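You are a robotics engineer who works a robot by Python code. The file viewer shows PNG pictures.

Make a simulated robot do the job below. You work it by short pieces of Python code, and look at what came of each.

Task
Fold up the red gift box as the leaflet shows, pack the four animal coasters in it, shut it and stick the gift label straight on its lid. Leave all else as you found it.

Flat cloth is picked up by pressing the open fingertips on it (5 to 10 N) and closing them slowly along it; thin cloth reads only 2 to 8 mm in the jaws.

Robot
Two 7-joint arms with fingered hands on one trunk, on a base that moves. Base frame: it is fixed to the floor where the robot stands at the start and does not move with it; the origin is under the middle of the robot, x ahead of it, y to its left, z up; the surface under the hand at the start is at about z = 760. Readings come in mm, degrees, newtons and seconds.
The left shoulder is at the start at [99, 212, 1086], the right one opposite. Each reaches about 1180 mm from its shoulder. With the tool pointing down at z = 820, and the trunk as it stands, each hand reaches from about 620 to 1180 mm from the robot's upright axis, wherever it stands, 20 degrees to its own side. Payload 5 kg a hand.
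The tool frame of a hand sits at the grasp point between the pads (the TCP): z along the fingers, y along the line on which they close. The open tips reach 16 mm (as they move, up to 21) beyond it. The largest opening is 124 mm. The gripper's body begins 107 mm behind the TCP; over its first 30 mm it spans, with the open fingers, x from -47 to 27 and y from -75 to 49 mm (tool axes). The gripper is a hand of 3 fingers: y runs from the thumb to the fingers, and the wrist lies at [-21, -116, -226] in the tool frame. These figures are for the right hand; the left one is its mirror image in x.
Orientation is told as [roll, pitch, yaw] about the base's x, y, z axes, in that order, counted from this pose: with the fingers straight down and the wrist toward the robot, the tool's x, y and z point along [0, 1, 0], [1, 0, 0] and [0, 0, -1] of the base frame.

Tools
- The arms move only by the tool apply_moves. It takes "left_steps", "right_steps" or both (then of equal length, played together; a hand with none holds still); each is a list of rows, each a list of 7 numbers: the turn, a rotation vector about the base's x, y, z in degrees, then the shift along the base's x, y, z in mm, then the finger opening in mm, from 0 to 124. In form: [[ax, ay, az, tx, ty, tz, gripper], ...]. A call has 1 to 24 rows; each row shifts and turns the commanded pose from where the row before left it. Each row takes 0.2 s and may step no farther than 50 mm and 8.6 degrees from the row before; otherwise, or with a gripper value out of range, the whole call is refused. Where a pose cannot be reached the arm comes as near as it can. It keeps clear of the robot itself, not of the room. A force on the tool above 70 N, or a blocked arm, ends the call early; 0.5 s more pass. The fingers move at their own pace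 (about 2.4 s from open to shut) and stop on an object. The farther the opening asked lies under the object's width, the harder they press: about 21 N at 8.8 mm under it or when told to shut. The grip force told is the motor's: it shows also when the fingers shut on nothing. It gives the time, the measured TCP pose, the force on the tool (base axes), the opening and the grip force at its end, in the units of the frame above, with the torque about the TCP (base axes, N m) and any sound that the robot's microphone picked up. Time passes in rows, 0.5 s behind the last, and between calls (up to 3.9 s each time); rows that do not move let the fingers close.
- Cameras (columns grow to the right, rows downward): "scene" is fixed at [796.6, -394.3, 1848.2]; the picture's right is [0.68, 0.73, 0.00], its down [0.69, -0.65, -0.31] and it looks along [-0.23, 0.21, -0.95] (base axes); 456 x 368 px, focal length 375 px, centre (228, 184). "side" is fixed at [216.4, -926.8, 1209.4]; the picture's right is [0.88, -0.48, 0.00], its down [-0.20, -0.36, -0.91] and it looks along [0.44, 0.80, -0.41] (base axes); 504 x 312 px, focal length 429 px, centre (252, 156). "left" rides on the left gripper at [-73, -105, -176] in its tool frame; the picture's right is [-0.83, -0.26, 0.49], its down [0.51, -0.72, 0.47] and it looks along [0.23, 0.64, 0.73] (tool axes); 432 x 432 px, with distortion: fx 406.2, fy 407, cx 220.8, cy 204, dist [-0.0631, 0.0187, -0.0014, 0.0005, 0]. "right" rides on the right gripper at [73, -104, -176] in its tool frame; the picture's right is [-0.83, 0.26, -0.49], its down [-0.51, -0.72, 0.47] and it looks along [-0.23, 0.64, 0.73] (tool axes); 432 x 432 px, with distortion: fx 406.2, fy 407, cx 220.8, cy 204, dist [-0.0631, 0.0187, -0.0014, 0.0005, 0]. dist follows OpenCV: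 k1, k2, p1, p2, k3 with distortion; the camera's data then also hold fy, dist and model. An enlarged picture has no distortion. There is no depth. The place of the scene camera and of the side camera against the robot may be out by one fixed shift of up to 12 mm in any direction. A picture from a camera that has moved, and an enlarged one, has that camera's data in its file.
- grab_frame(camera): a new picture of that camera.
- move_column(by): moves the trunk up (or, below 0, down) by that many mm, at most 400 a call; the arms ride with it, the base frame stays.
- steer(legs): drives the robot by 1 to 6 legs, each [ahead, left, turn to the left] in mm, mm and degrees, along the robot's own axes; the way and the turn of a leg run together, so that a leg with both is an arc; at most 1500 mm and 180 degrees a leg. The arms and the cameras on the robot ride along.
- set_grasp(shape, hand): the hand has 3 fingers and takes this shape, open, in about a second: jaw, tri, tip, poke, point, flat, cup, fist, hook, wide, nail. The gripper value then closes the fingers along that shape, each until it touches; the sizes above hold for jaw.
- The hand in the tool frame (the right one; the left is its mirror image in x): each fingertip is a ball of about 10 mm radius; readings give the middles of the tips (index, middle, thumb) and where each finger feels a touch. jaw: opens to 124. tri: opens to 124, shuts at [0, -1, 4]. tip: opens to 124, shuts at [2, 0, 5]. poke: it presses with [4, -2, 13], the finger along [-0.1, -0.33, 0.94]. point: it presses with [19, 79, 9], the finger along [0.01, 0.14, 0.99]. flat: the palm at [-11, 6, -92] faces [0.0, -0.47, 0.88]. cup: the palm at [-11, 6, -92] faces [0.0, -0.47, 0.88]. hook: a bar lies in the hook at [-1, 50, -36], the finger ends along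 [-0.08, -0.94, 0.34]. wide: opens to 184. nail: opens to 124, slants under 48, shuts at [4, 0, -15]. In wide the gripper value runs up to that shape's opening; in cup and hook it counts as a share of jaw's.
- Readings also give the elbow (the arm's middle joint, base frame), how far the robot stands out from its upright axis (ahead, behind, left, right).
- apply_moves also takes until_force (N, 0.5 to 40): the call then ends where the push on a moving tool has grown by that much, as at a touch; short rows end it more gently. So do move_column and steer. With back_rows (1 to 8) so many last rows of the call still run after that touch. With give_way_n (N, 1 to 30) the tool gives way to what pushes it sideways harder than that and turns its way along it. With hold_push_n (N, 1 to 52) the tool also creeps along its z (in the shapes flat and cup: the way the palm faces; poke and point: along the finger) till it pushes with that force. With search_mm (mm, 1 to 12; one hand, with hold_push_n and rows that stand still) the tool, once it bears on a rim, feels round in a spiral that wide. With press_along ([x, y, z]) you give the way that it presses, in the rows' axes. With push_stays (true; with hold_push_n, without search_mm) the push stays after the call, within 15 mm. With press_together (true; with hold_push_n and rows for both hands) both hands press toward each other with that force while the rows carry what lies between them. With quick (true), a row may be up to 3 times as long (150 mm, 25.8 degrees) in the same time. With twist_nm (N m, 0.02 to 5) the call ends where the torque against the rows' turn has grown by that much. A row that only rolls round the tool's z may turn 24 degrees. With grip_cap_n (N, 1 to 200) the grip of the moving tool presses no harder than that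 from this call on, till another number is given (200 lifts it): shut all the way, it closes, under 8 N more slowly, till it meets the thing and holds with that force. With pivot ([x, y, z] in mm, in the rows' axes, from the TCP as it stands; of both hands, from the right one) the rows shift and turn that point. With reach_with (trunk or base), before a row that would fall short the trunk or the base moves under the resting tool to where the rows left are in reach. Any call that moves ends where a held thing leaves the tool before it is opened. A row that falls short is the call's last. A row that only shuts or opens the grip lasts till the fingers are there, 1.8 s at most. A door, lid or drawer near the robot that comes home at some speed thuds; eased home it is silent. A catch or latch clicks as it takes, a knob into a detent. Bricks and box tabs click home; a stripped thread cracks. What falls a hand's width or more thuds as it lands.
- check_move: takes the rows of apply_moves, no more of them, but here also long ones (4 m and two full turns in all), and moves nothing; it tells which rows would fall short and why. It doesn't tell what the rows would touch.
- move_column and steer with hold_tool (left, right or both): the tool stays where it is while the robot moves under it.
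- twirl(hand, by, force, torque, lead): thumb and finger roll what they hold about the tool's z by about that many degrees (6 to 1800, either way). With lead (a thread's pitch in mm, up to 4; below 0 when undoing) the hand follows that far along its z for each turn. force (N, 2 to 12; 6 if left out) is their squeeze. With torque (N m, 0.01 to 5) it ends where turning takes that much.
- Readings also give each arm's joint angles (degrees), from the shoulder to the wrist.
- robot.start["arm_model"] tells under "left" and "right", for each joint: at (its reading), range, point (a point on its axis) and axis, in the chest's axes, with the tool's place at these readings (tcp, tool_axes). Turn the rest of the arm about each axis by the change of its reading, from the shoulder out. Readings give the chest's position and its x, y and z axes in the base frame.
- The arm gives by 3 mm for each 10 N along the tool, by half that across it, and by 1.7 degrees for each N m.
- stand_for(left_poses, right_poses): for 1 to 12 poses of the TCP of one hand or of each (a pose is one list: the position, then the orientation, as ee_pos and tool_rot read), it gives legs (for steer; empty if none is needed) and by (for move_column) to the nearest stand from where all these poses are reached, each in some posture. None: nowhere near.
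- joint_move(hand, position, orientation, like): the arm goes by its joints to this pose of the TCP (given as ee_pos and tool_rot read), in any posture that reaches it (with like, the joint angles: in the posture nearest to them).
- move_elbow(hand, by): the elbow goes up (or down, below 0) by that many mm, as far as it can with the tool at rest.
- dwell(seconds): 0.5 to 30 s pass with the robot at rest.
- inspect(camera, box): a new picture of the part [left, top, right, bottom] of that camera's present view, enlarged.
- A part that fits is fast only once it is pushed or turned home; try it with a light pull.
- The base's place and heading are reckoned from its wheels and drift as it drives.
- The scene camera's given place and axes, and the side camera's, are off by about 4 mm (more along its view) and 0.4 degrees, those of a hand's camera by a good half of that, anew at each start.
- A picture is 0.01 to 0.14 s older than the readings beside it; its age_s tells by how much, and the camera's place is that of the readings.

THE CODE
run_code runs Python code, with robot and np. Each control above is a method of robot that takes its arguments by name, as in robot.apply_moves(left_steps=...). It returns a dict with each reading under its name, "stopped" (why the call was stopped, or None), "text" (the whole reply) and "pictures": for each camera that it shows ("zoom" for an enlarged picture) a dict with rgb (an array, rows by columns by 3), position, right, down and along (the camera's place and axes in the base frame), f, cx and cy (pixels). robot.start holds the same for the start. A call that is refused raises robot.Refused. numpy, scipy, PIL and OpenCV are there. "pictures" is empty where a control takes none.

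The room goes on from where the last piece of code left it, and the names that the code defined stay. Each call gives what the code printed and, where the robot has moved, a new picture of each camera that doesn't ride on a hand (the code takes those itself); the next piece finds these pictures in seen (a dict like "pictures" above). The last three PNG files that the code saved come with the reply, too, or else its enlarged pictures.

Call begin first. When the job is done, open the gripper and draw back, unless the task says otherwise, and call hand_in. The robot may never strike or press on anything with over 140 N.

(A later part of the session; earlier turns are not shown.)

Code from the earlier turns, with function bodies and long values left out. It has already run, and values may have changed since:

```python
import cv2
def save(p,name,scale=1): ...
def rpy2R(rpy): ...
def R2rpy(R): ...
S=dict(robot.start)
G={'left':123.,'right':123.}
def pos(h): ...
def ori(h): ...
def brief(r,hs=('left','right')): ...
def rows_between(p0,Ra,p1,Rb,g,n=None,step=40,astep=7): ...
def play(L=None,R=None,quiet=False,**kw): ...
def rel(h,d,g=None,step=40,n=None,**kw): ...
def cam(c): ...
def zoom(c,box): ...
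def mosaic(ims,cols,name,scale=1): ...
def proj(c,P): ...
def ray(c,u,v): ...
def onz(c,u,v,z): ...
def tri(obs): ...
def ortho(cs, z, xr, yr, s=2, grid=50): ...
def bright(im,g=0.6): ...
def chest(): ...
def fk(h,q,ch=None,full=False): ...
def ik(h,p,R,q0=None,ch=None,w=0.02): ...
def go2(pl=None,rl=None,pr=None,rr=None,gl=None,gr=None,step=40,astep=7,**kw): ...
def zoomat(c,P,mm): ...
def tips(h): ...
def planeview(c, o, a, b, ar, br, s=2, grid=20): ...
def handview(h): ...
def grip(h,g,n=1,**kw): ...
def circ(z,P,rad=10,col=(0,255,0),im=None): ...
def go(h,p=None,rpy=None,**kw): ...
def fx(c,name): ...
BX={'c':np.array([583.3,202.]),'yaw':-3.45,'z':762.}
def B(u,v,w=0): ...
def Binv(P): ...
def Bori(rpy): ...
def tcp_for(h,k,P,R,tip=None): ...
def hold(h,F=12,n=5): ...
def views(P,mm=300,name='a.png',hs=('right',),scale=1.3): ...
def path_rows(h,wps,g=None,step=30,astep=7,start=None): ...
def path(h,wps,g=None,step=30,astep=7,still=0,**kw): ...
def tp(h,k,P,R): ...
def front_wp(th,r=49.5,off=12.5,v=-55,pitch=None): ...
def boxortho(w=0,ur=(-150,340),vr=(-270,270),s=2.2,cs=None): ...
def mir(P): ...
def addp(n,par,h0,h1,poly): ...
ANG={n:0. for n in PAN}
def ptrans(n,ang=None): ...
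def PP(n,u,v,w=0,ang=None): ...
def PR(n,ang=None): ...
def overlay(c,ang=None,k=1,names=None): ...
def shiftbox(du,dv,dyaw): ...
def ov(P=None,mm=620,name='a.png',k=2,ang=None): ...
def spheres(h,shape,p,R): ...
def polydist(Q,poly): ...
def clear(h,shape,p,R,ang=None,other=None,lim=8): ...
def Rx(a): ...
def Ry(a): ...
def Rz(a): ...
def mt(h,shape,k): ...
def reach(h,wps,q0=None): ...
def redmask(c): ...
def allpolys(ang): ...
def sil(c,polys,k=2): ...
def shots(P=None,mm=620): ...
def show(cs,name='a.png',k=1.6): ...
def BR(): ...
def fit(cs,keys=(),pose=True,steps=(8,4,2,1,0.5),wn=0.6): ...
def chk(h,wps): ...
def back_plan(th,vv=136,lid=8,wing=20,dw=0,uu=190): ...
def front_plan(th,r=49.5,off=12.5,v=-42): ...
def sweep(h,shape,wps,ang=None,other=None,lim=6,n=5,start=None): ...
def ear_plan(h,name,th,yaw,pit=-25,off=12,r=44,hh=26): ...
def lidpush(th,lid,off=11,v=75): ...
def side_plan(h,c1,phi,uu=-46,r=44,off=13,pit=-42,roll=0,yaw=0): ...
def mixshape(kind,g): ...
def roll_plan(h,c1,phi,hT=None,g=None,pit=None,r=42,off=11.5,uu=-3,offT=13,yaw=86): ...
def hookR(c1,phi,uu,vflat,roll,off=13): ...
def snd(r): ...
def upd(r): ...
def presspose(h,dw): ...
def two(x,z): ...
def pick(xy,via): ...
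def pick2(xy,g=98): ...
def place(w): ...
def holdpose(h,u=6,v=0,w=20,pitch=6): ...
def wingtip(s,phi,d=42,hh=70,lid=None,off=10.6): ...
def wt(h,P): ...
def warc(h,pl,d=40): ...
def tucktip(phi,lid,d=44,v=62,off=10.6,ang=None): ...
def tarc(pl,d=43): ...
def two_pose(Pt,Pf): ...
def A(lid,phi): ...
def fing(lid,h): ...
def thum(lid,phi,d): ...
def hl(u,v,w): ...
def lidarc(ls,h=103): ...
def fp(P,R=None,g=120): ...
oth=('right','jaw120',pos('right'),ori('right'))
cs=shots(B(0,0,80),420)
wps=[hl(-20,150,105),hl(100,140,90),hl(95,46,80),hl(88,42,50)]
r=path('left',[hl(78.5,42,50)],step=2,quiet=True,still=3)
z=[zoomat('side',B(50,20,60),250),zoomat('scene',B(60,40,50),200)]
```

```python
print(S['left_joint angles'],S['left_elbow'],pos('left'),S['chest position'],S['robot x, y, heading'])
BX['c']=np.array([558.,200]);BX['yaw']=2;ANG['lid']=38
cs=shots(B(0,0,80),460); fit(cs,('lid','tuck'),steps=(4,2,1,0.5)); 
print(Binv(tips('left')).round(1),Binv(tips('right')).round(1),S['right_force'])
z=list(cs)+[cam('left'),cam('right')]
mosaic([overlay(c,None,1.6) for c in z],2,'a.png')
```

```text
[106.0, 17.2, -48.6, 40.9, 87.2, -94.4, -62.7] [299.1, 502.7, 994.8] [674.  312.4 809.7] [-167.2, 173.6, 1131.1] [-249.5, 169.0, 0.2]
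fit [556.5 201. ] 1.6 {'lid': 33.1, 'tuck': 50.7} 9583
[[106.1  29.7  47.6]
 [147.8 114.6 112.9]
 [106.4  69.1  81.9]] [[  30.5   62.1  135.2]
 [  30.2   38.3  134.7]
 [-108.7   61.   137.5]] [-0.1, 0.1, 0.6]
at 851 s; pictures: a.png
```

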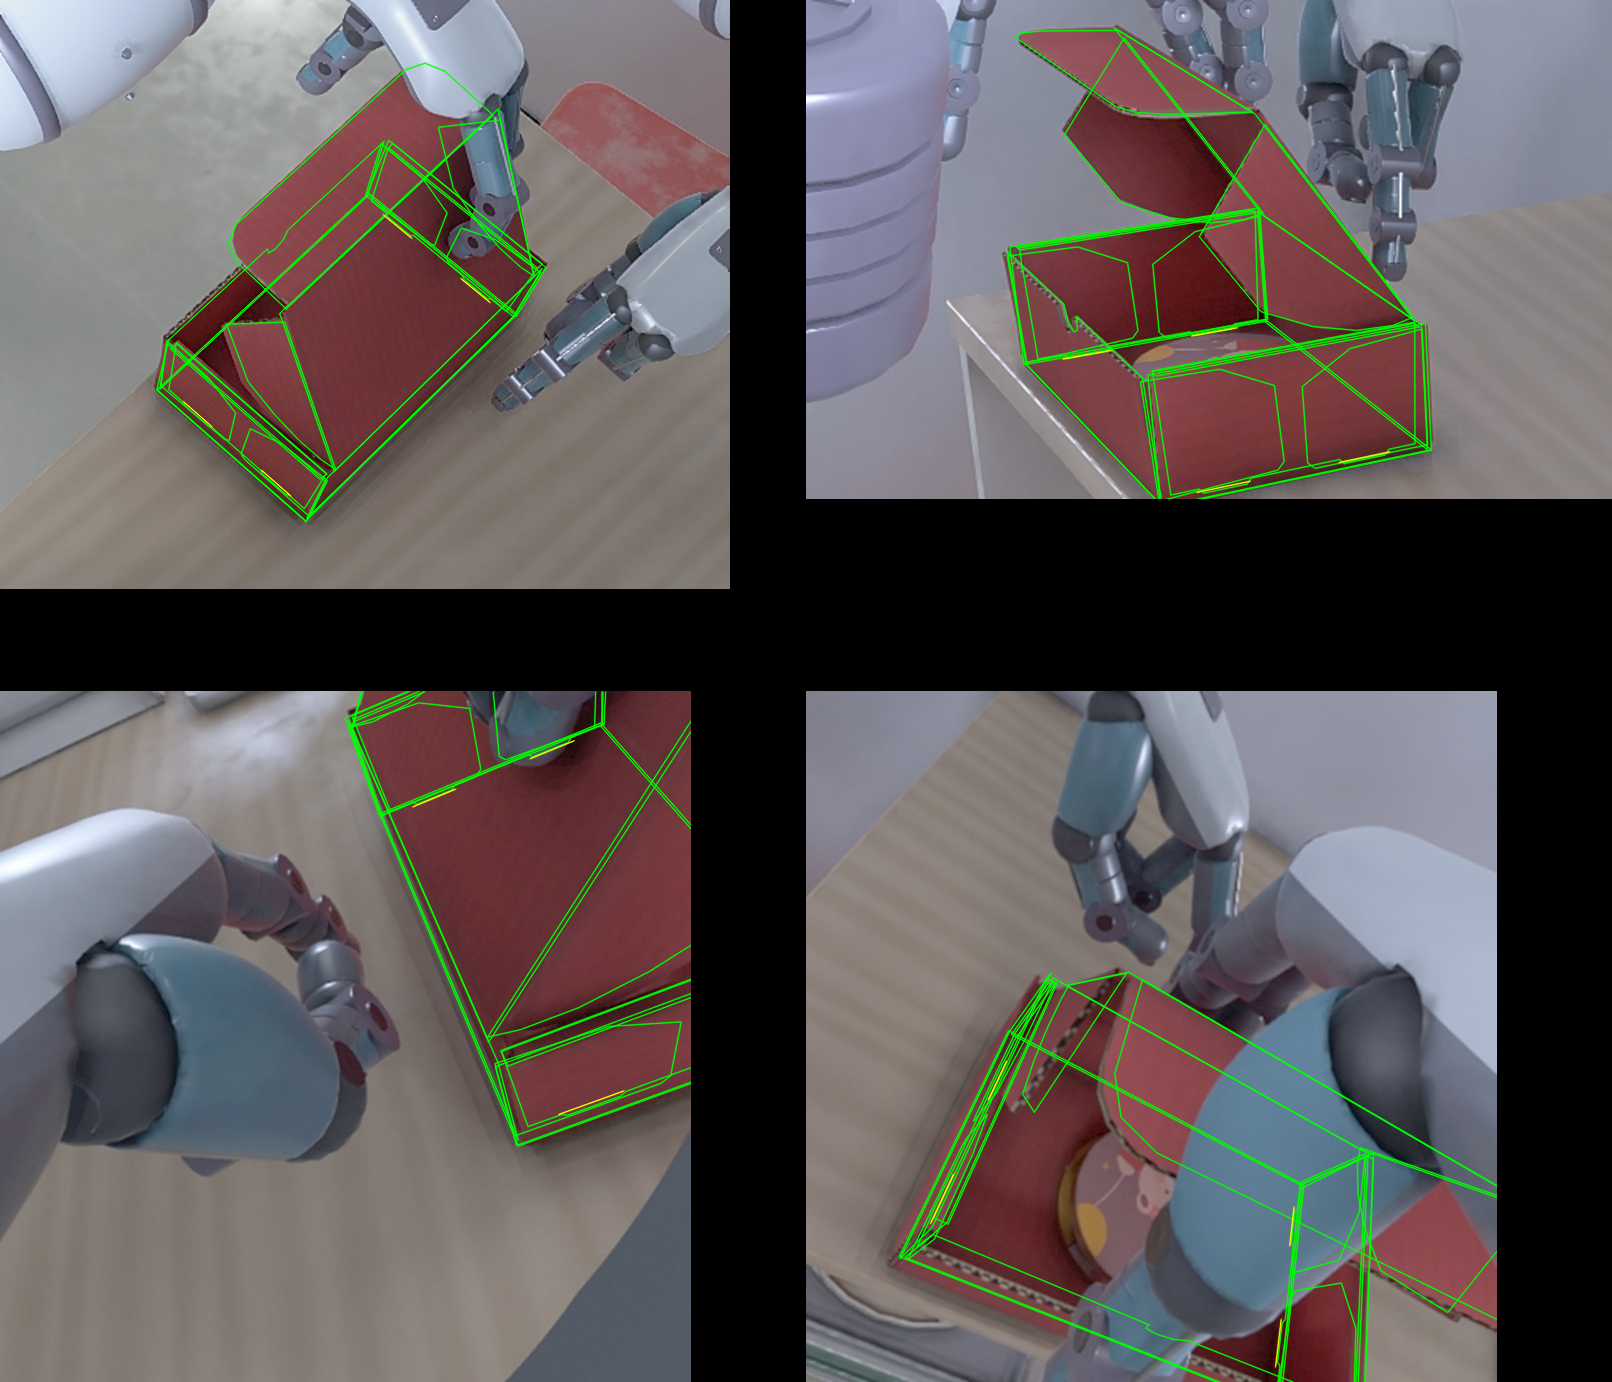

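```python
_path=path
def path(h,wps,**kw):
    r=_path(h,wps,**kw)
    e=np.linalg.norm(pos(h)-wps[-1][0])
    if e>7 and not (kw.get('until_force') and r['stopped']): raise RuntimeError('off target %.1f %s'%(e,r['stopped']))
    return r
BX['c']=np.array([555.,201.5])
RH=BR()@Ry(7)@rpy2R([0,0,-84])
wps=[hl(90,30,50),hl(77.5,30,50)]
print(clear('left','point',*wps[-1],lim=12,other=('right','jaw120',pos('right'),ori('right')))); chk('left',wps)
VC=30
def tpose(lid,phi,d,pit,g=45):
    R=Bori([0,pit,0]);return (thum(lid,phi,d)-R@np.array([0,-(g/2+10.5),3.5]),R,g)
oth=('left','point')+wps[-1]
PL=[(33,51,40,0),(40,58,40,0),(47,64,40,0),(53,71,40,-3),(57,80,40,-9),(59,90,39,-16),(61,100,38,-23),(66,102,36,-26),(71,101,32,-26)]
for lid,phi,d,pit in PL:
    p,R,g=tpose(lid,phi,d,pit);a=A(lid,phi);print(lid,phi,'tip',Binv(PP('tuck',315,0,-2.6,a)).round(1),'th',Binv(thum(lid,phi,d)).round(),clear('right',mixshape('jaw',g),p,R,a,other=oth,lim=10))
print('front inner top',Binv(PP('front',-129,50,0)).round(1))
chk('right',[tpose(*q) for q in PL])
```

```text
ix2/back:1 ix2/lid:2 th2/lid:5 ix1/lid:6 ix1/back:6 th2/back:10 th1/lid:11
every row is in reach
left fingertips at the last pose, as now bent (base frame): [[633.0, 234.0, 813.0], [662.0, 325.0, 880.0], [628.0, 274.0, 847.0]]
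33 51 tip [-59.6   0.  177.5] th [-43.  30. 185.] th2/tuck:-1
40 58 tip [-72.4   0.  154.4] th [-58.  30. 166.] th2/tuck:-1 md2/lid:9
47 64 tip [-81.    0.  131.2] th [-69.  30. 146.] th2/tuck:-1 md2/lid:0 ix2/lid:2
53 71 tip [-84.1   0.  109.4] th [-76.  30. 126.] md2/lid:-6 ix2/lid:-4 th2/tuck:-1
57 80 tip [-81.3   0.   92.2] th [-77.  30. 110.] md2/lid:-7 ix2/lid:-6 th2/tuck:-1
59 90 tip [-74.5  -0.   81.1] th [-74.  30. 101.] md2/lid:-4 ix2/lid:-3 th2/tuck:-1
61 100 tip [-66.2  -0.   72. ] th [-70.  30.  92.] md2/lid:-1 th2/tuck:-1 ix2/lid:0
66 102 tip [-64.7   0.   59.9] th [-70.  30.  81.] th2/tuck:-1 md2/lid:-1 ix2/lid:1 th2/front:9
71 101 tip [-65.   -0.   48.6] th [-71.  30.  74.] th2/tuck:-1 md2/lid:-1 ix2/lid:1 th2/front:1
front inner top [-68.5  50.   61.2]
every row is in reach
right fingertips at the last pose, as now bent (base frame): [[574.0, 238.0, 880.0], [576.0, 215.0, 880.0], [449.0, 227.0, 821.0]]
at 851 s; pictures: scene, side
```

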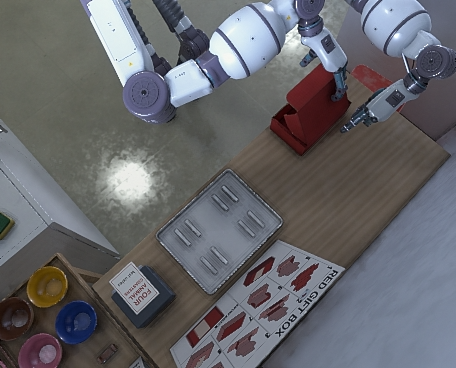

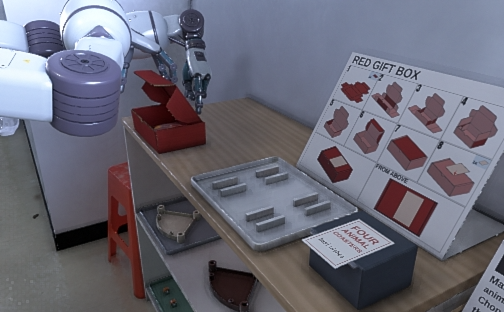

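```python
r=path('left',wps,step=6,quiet=True,still=2);print(Binv(tips('left')[0]).round(1),r.get('left_touch'))
PL=[(33,51,46,0),(40,58,45,0),(47,64,44,-1),(53,71,42,-9),(57,80,41,-16),(59,90,39,-20),(61,100,38,-24),(66,102,36,-26),(71,101,32,-26)]
rel('right',[3,0,66],n=3,quiet=True)
p,R,g=tpose(*PL[0]); path('right',[(p+[0,0,14],R,g)],still=7,quiet=True); print(S['right_fingertips'],Binv(tips('right')).round(1))
r=path('right',[tpose(*q) for q in PL[:5]],step=5,astep=3,still=3)
print(Binv(tips('right')).round(1))
ANG['lid']=57;ANG['tuck']=80
z=[zoomat('side',B(-20,0,80),300),zoomat('scene',B(0,0,80),320),cam('left'),cam('right')]
mosaic([overlay(c,None,1.6) for c in z],2,'a.png')
```

```text
[77.7 30.4 50.9] None
[[8.3, 32.1, 5.2], [-15.5, 30.5, 3.9], [0.2, -33.6, 3.4]] [[ 17.3  37.  196.8]
 [ 15.4  13.2 198.1]
 [-48.5  29.7 198.8]]
t=861.3 stop=None
 right p=[503.0, 229.7, 886.8] rot=[-0.1, -15.9, 1.9] F=[-1.0, 1.2, 1.4] T=[-0.01, 0.08, 0.0] w=45.8 ff=0.0
  +left_mean force: [0.24, -0.06, 0.24]
  +left_touch: [[-26.5, 76.1, 1.8], None, None]
  +right_mean force: [-1.23, 0.36, 1.9]
  +right_touch: [None, [-16.7, 28.5, 14.6], [-2.6, -32.0, 12.6]]
  +right joints allow a turn about the tool's z of: [80.0, -250.0]
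[[-18.1  38.7 127.9]
 [-19.4  14.6 127.7]
 [-82.   30.2 112. ]]
at 861 s; pictures: scene, side, a.png
```

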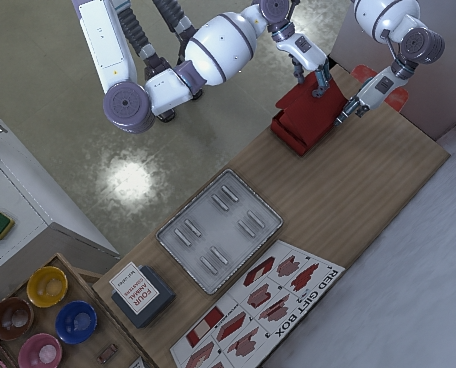

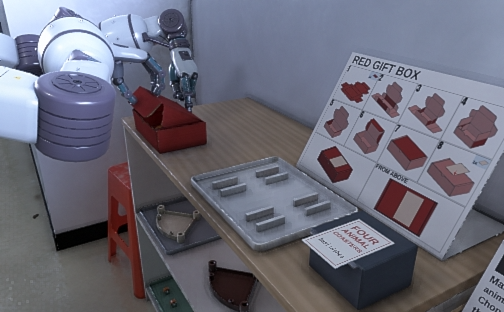

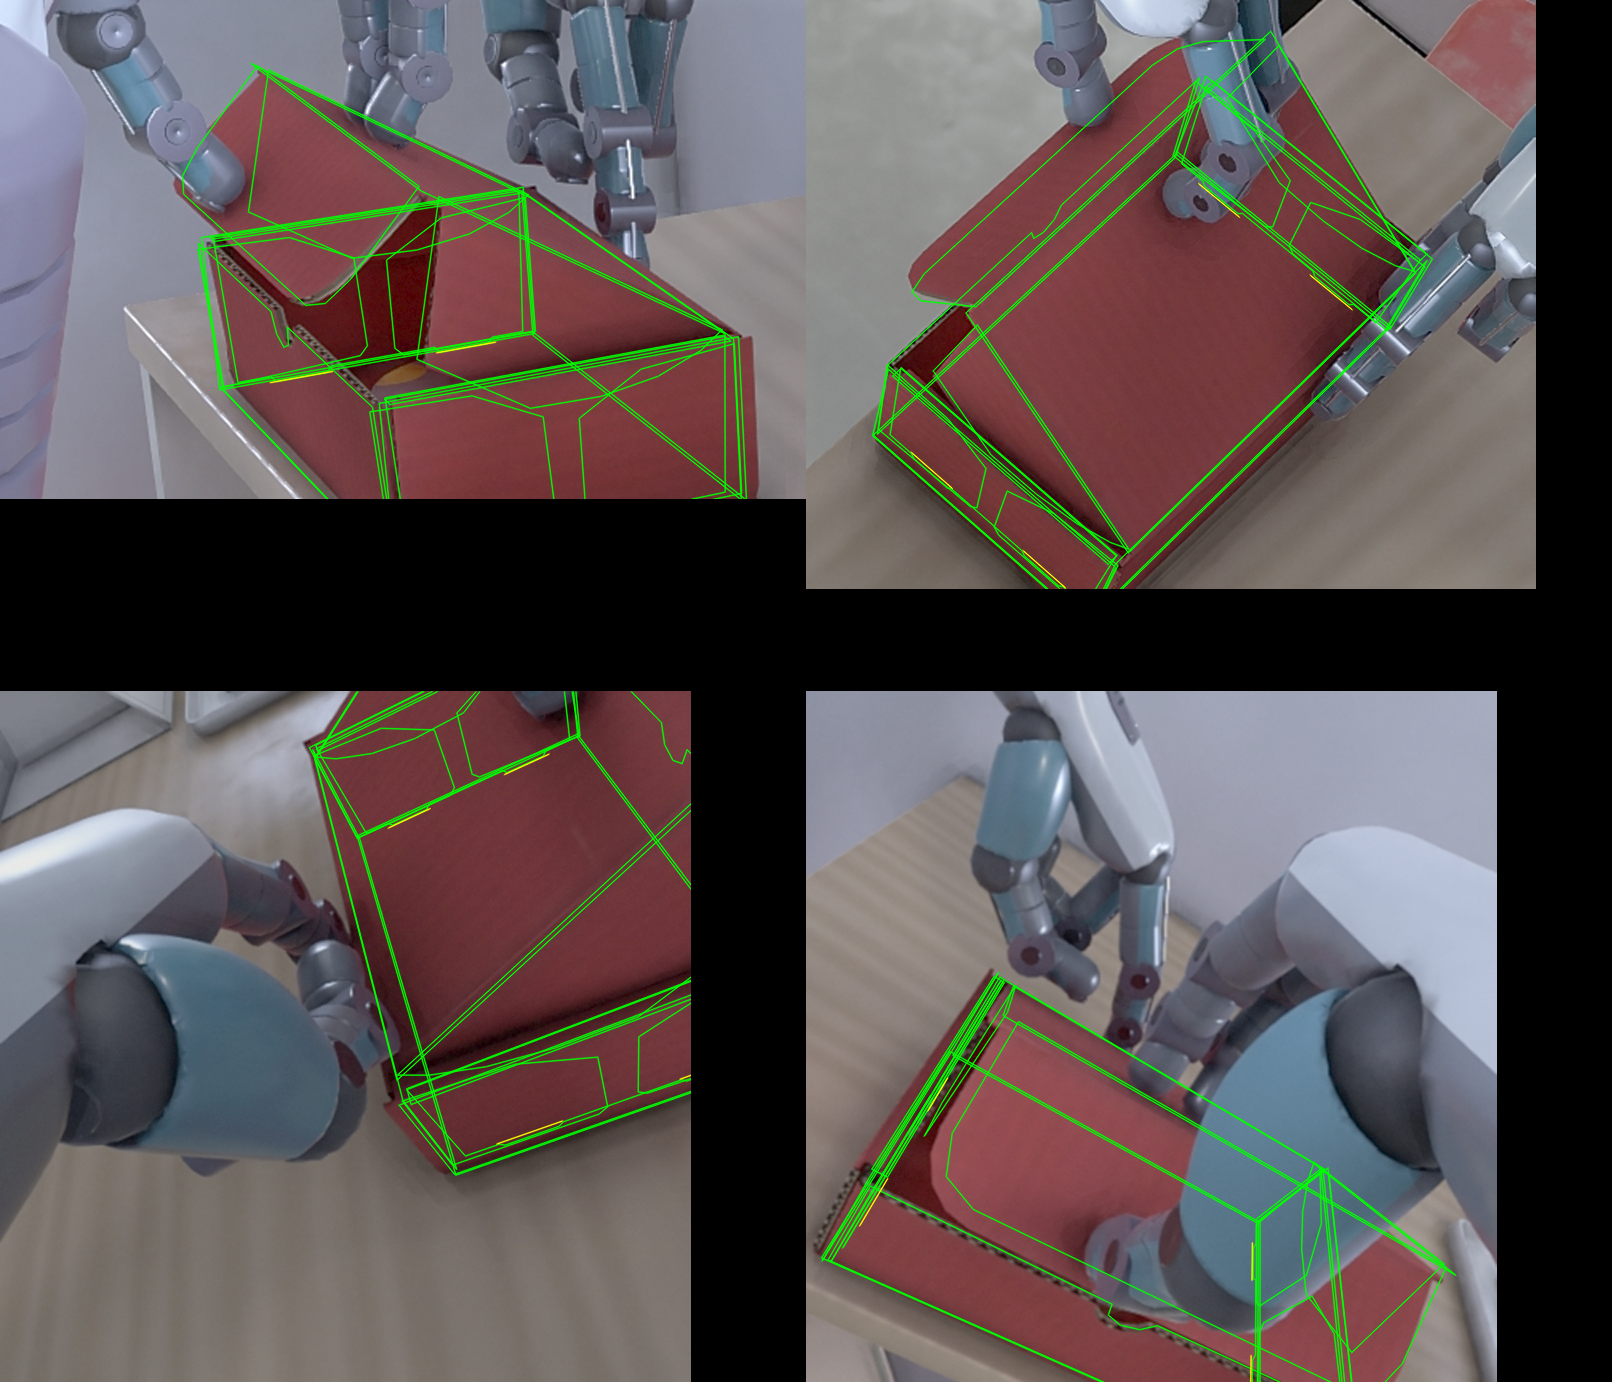

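```python
BX['c']=np.array([558.5,201.5])
r=path('right',[tpose(58,84,41,-18),tpose(59,92,39,-21),tpose(60,101,38,-24)],step=3,astep=2,still=3)
print(Binv(tips('right')).round(1),S['left_mean force'])
cs=[zoomat('side',B(-20,0,80),300),zoomat('scene',B(0,0,80),320)]
ANG['lid']=60;ANG['tuck']=98
fit(cs,('lid','tuck'),steps=(2,1,0.5))
z=cs+[zoomat('side',B(-65,-70,75),110),zoomat('right',B(-65,60,70),120)]
mosaic([overlay(c,None,1.6) for c in z[:2]]+[cv2.resize(bright(c),None,fx=1.6,fy=1.6) for c in z[2:]],2,'a.png')
```

```text
t=863.5 stop=None
 right p=[518.4, 229.2, 873.6] rot=[0.1, -23.8, 1.5] F=[-3.1, -0.2, 2.9] T=[0.01, 0.14, -0.02] w=44.4 ff=0.0
  +left_mean force: [3.07, 0.08, 0.23]
  +left_touch: [[-25.9, 75.5, 0.6], None, None]
  +right_mean force: [-3.99, 0.3, 2.52]
  +right_touch: [None, None, [0.2, -26.5, 9.1]]
  +right joints allow a turn about the tool's z of: [80.0, -260.0]
[[ -7.1  37.7 119.3]
 [ -8.4  13.6 118.7]
 [-67.1  30.   93.6]] [3.07, 0.08, 0.23]
fit [561.1 201.5] 1.6 {'lid': 60.8, 'tuck': 112.2} 11989
at 864 s; pictures: scene, side, a.png
```

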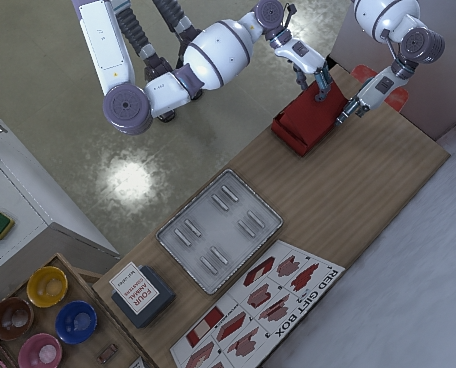

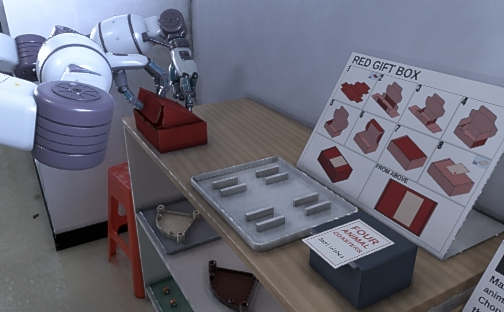

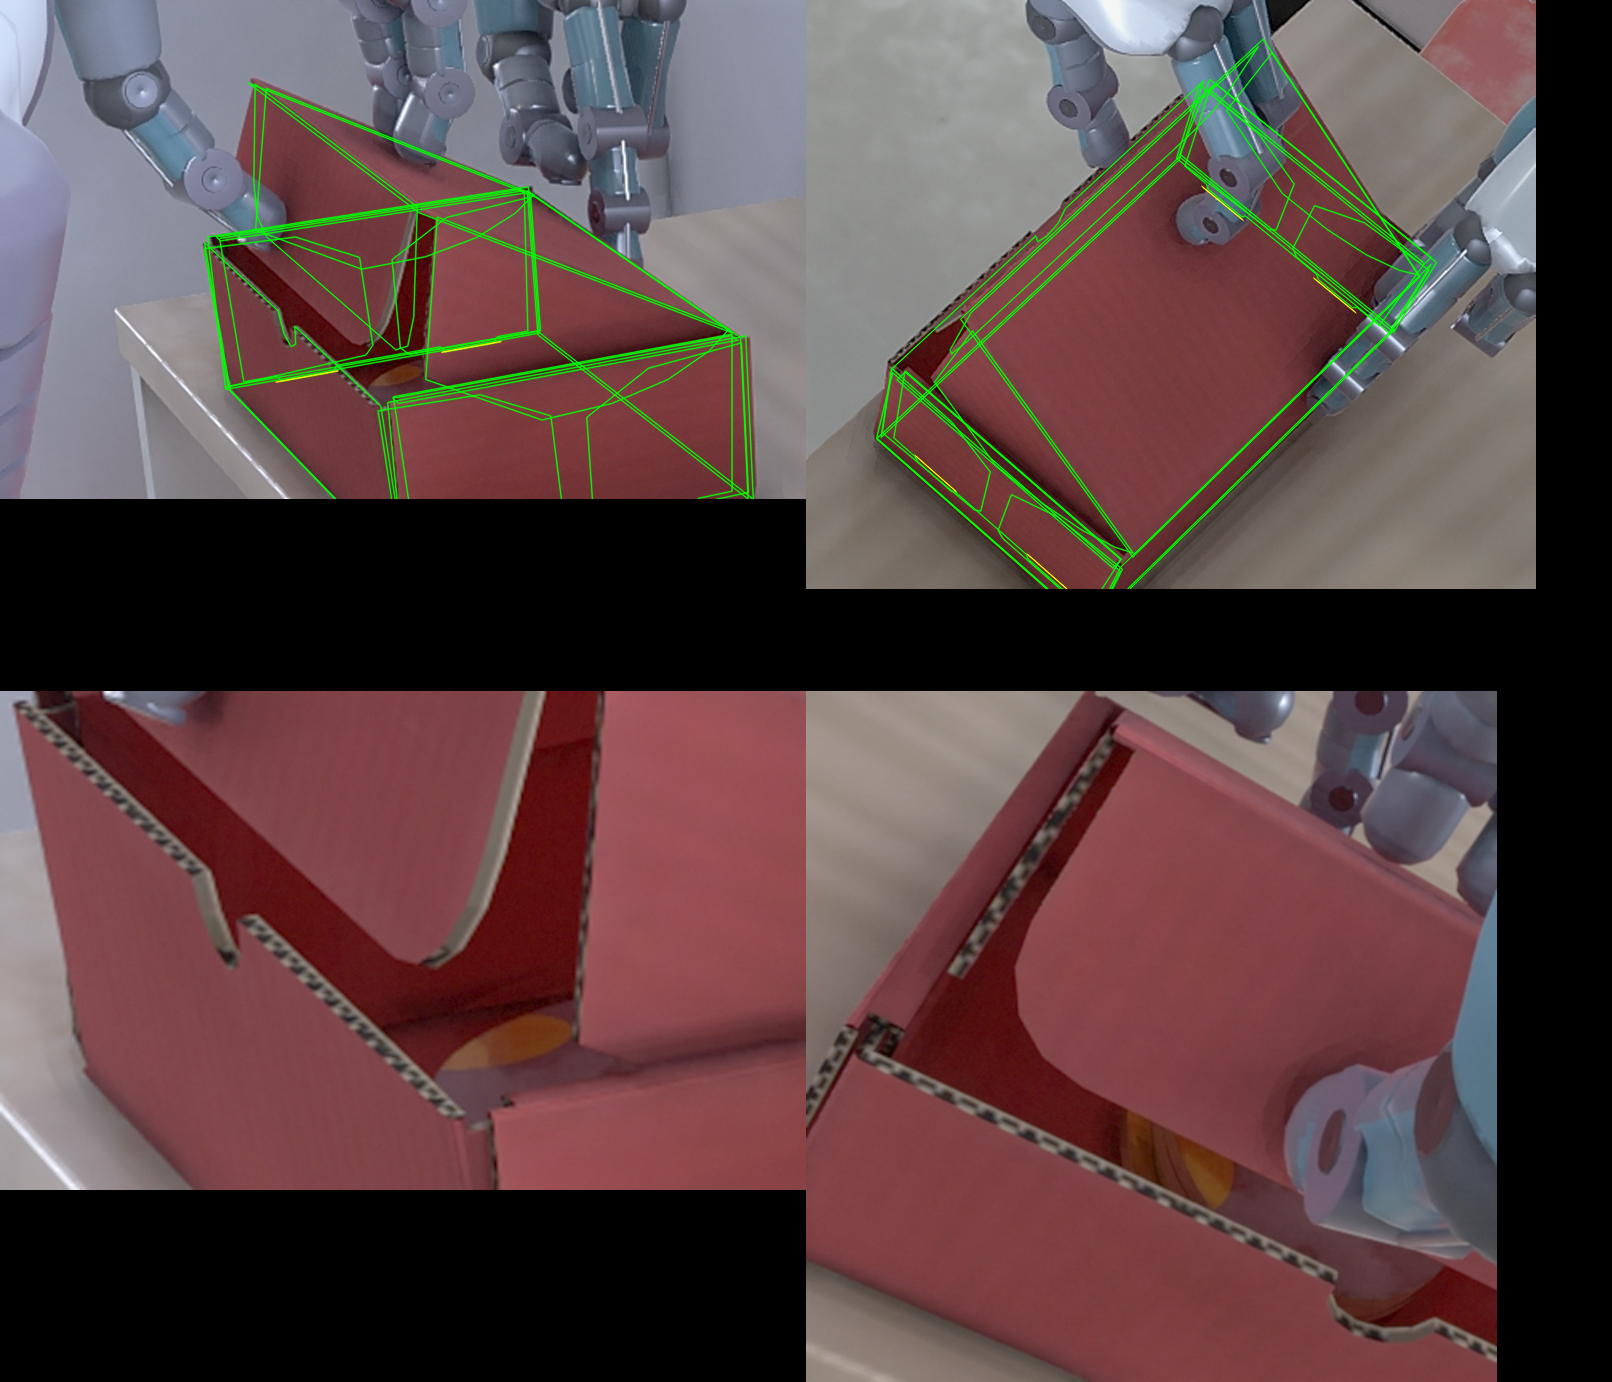

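```python
zs,zr=z[2],z[3]
def edge_uw(obs):
    # lines parallel to v, given by one pixel in each camera
    A_=[];b_=[]
    for c,px,py in obs:
        o=Binv(c['position']);d=BR().T@ray(c,px,py);n=np.array([d[2],-d[0]]);n/=np.linalg.norm(n)
        A_.append(n);b_.append(n@o[[0,2]])
    return np.linalg.solve(np.array(A_),np.array(b_)).round(1)
k=1.6
print('tuck tip outer',edge_uw([(zs,300/k,(868-691)/k),(zr,(1200-806)/k,(1133-691)/k)]))
print('wall inner top',edge_uw([(zs,350/k,(1003-691)/k),(zr,(1150-806)/k,(1182-691)/k)]))
for lid,phi in ((60.5,96),(60.5,100),(60.5,104)): print(lid,phi,Binv(PP('tuck',315,0,-2.6,A(lid,phi))).round(1))
print(Binv(PP('front',-129,50,0)).round(1))
```

```text
tuck tip outer [-35.3  35.9]
wall inner top [  75.7 -119.7]
60.5 96 [-69.7   0.   74.6]
60.5 100 [-66.1  -0.   73.1]
60.5 104 [-62.4  -0.   71.9]
[-68.5  50.   61.2]
at 864 s; pictures: none, as the robot has not moved
```

```python
def ang_uw(c,px,py):
    d=BR().T@ray(c,px,py);return np.degrees(np.arctan2(d[2],d[0]))
def ang_P(c,P):
    d=Binv(P)-Binv(c['position']);return np.degrees(np.arctan2(d[2],d[0]))
for c,t,w_ in ((zs,(300/k,(868-691)/k),(350/k,(1003-691)/k)),(zr,((1200-806)/k,(1133-691)/k),((1150-806)/k,(1182-691)/k))):
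    print('obs',round(ang_uw(c,*t)-ang_uw(c,*w_),2),[(phi,round(ang_P(c,PP('tuck',315,0,-2.6,A(60.5,phi)))-ang_P(c,PP('front',-129,50,0)),2)) for phi in (92,96,100,104,108)])
```

```text
obs 1.08 [(92, np.float64(0.69)), (96, np.float64(0.88)), (100, np.float64(1.1)), (104, np.float64(1.34)), (108, np.float64(1.6))]
obs 2.88 [(92, np.float64(1.75)), (96, np.float64(2.14)), (100, np.float64(2.58)), (104, np.float64(3.08)), (108, np.float64(3.62))]
at 864 s; pictures: none, as the robot has not moved
```

```python
BX['c']=np.array([558.5,201.5]);BX['yaw']=1.6
r=path('right',[tpose(63,102,37,-25),tpose(66,102.5,35,-26),tpose(69.5,102,32,-26)],step=2,astep=2,until_force=6)
print(Binv(tips('right')).round(1))
ANG['lid']=69.5;ANG['tuck']=101
z=[zoomat('side',B(-20,0,80),300),zoomat('scene',B(0,0,80),320),zoomat('side',B(-65,-40,70),130),zoomat('right',B(-65,60,70),120)]
mosaic([overlay(c,None,1.6) for c in z[:2]]+[cv2.resize(bright(c),None,fx=1.6,fy=1.6) for c in z[2:]],2,'a.png')
```

```text
t=866.0 stop=None
 right p=[515.5, 229.9, 858.4] rot=[0.1, -26.4, 1.9] F=[-3.3, 0.0, 3.8] T=[-0.08, 0.0, -0.02] w=46.2 ff=0.1
  +left_touch: [[-26.3, 77.1, 0.8], None, None]
  +right_touch: [[8.2, 26.6, 11.0], [-19.0, 30.6, 14.8], [0.6, -26.9, 9.0]]
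  +right joints allow a turn about the tool's z of: [80.0, -260.0]
[[-10.4  37.6 105.3]
 [-10.3  13.5 105.3]
 [-70.8  29.4  76.7]]
at 866 s; pictures: scene, side, a.png
```

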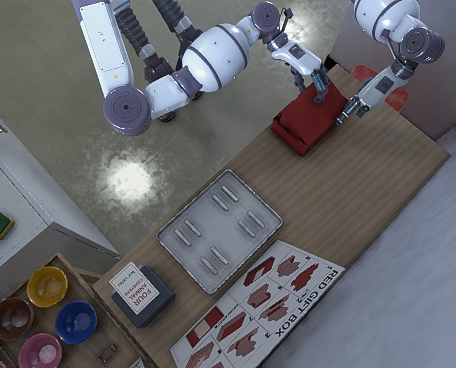

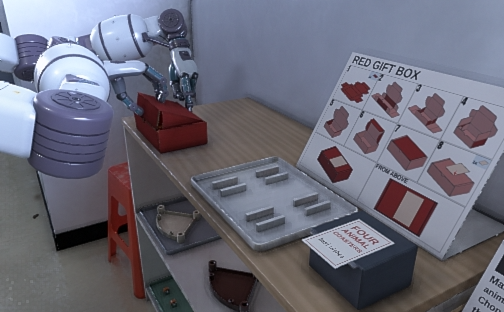

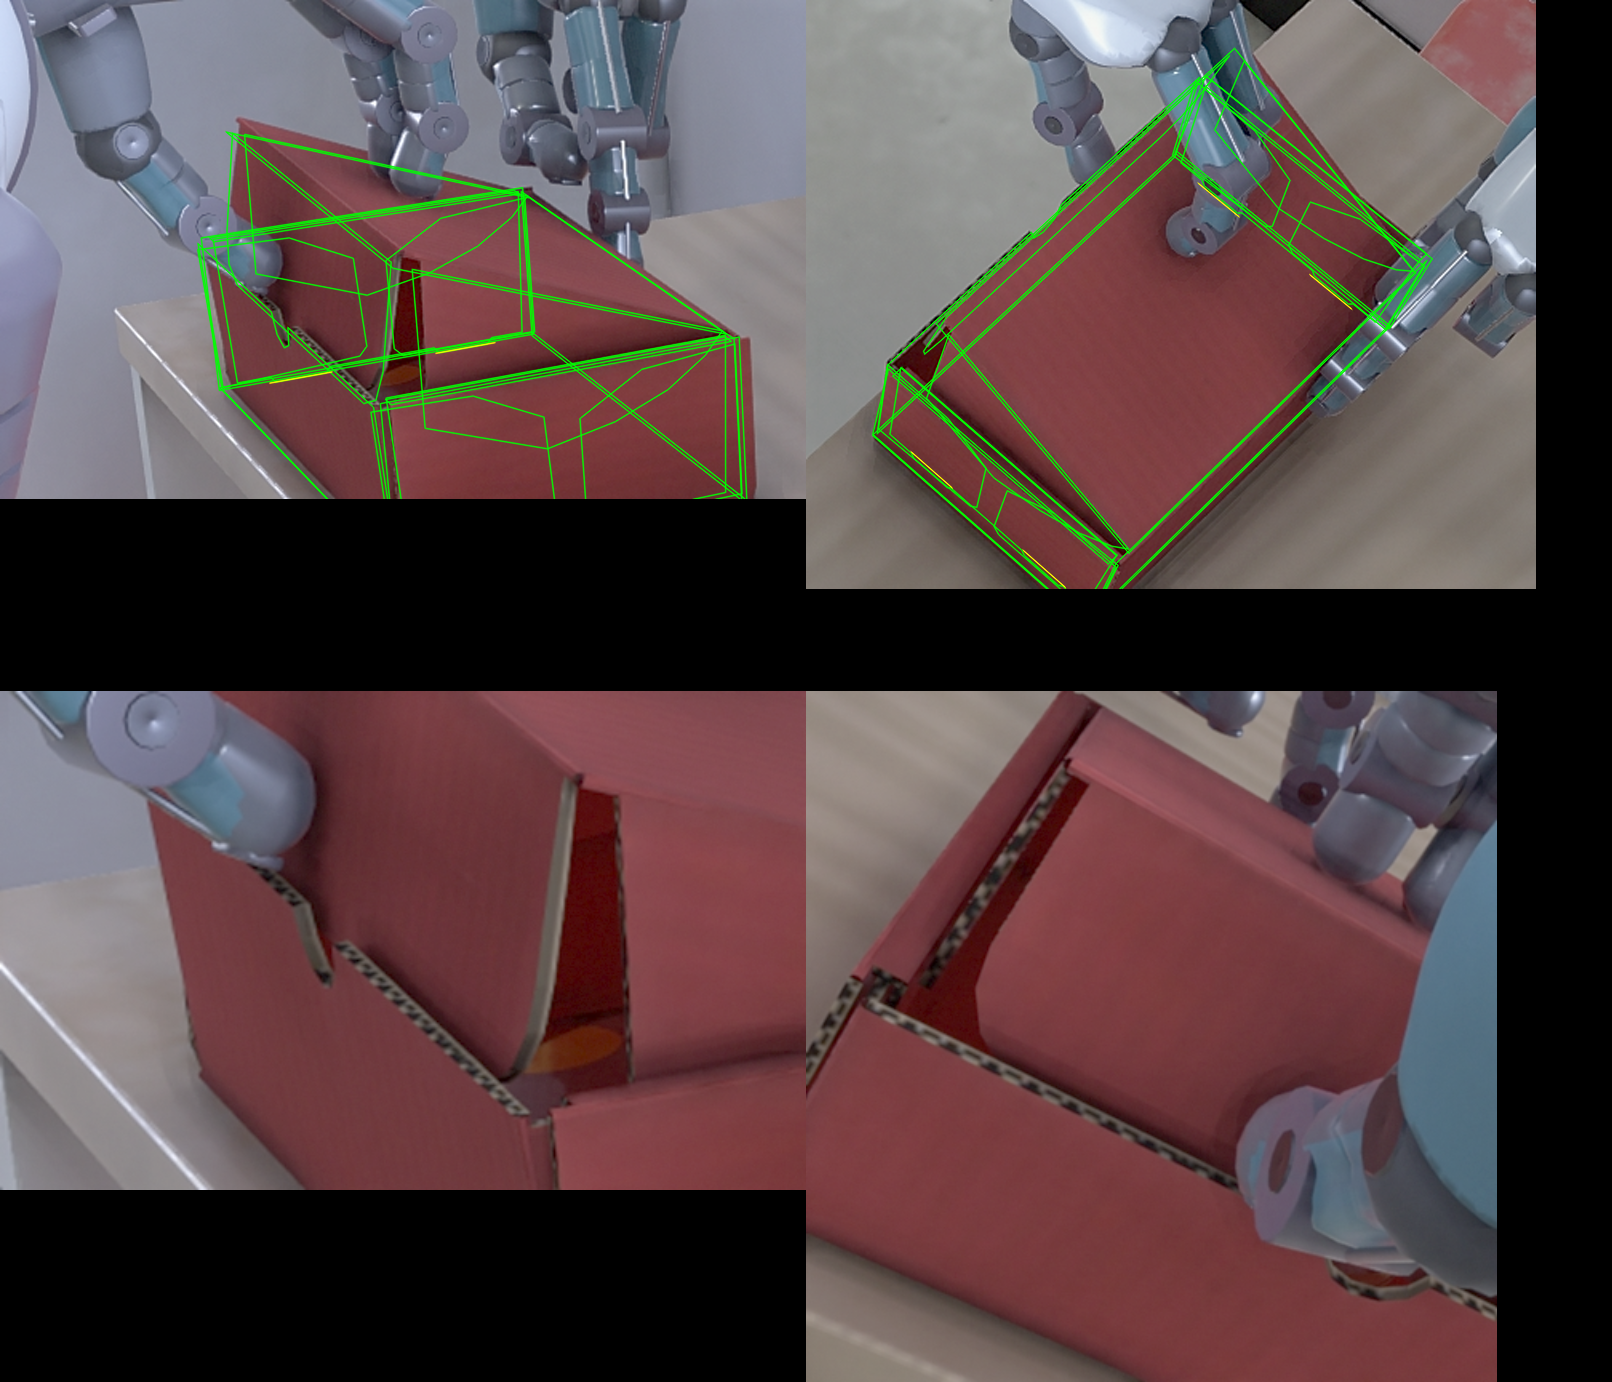

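```python
def fpose(P,pit,g):
    R=Bori([0,pit,0]);return (P-R@np.array([-3.5*0,g/2+9,4.5]),R,g)
F0=(tips('right')[0]+tips('right')[1])/2;print(Binv(F0).round(1))
def fl(u,w): return B(u,29.5,w)
wps=[fpose(fl(-10.5,104.5),-23,50),fpose(fl(-12,103),-16,52),fpose(fl(-14,101),-6,52),fpose(fl(-18,96),0,52),fpose(fl(-22,89),3,52)]
r=path('right',wps,step=2.5,astep=2,still=3)
print(Binv(tips('right')).round(1))
ANG['lid']=80;ANG['tuck']=95
z=[zoomat('side',B(-20,0,80),300),zoomat('scene',B(0,0,80),320),zoomat('side',B(-65,-40,70),130),zoomat('right',B(-65,60,70),120)]
mosaic([overlay(c,None,1.6) for c in z[:2]]+[cv2.resize(bright(c),None,fx=1.6,fy=1.6) for c in z[2:]],2,'a.png')
```

```text
[-10.4  25.5 105.3]
t=870.4 stop=None
 right p=[501.4, 229.1, 857.2] rot=[-0.5, 3.0, 1.5] F=[1.4, -0.4, 3.1] T=[0.03, -0.12, -0.05] w=51.6 ff=0.2
  +left_mean force: [0.06, -0.26, -0.52]
  +right_mean force: [0.71, -0.48, 2.8]
  +right_touch: [[12.7, 38.3, 15.9], None, None]
  +right joints allow a turn about the tool's z of: [110.0, -230.0]
[[-19.9  36.1  86.9]
 [-22.   13.2  88. ]
 [-93.7  29.5  91.3]]
at 870 s; pictures: scene, side, a.png
```

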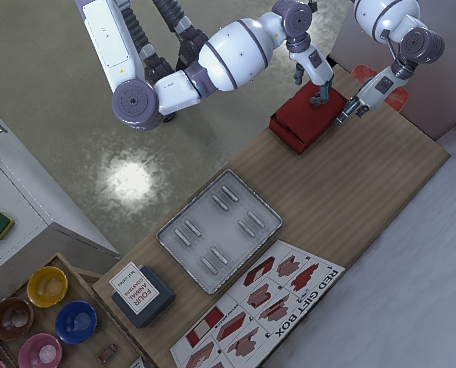

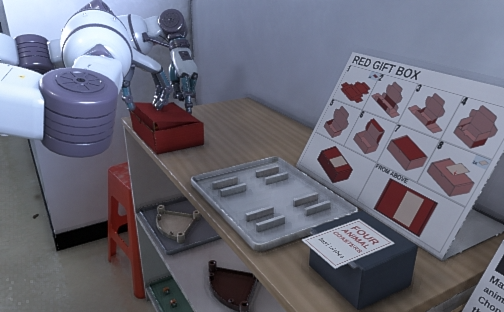

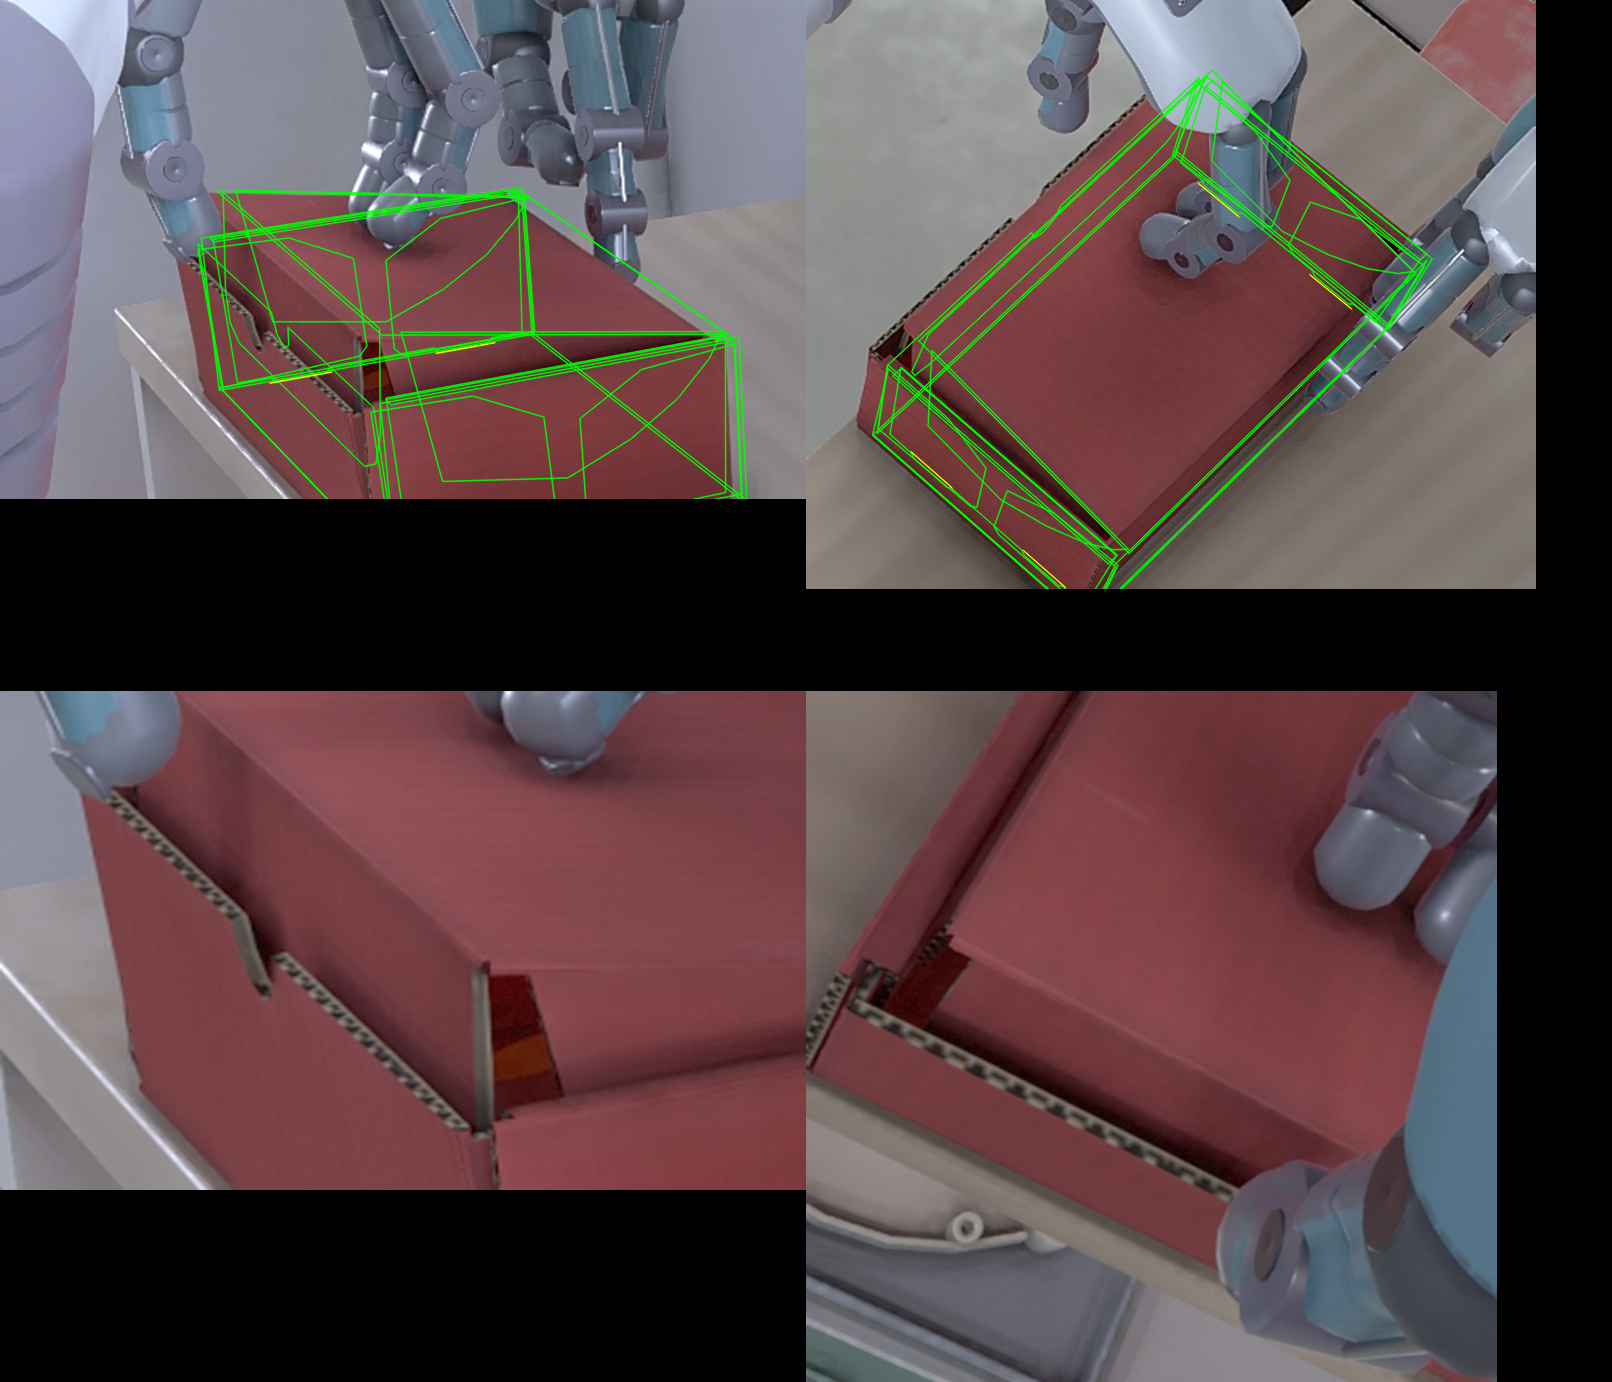

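```python
BX['c']=np.array([551.5,201.5])
for i in range(3):
    r=rel('right',[0,0,-7],n=4,until_force=6,quiet=True);r2=grip('right',G['right'],3,quiet=True)
    print(Binv(tips('right')[:2]).round(1),S['right_mean force'],r['stopped'])
    if r['stopped']: break
z=[zoomat('side',B(-20,0,60),280),zoomat('scene',B(0,0,60),300),zoomat('side',B(-65,-60,60),130),zoomat('right',B(-65,60,60),120)]
mosaic([cv2.resize(bright(c),None,fx=1.6,fy=1.6) for c in z],2,'a.png')
```

```text
[[-14.   38.5  79.2]
 [-12.9  14.7  81. ]] [-0.18, 0.42, 2.47] None
[[-11.8  38.5  71.9]
 [-11.6  13.8  73.2]] [0.03, 0.74, 2.01] None
[[-12.7  37.2  69.8]
 [-12.6  12.5  71. ]] [0.69, -0.53, 3.21] stopped in row 4 (right hand): the force on the tool changed by as much as was asked; the commanded pose now lies on the row's line, as far along as the tool got
at 877 s; pictures: scene, side, a.png
```

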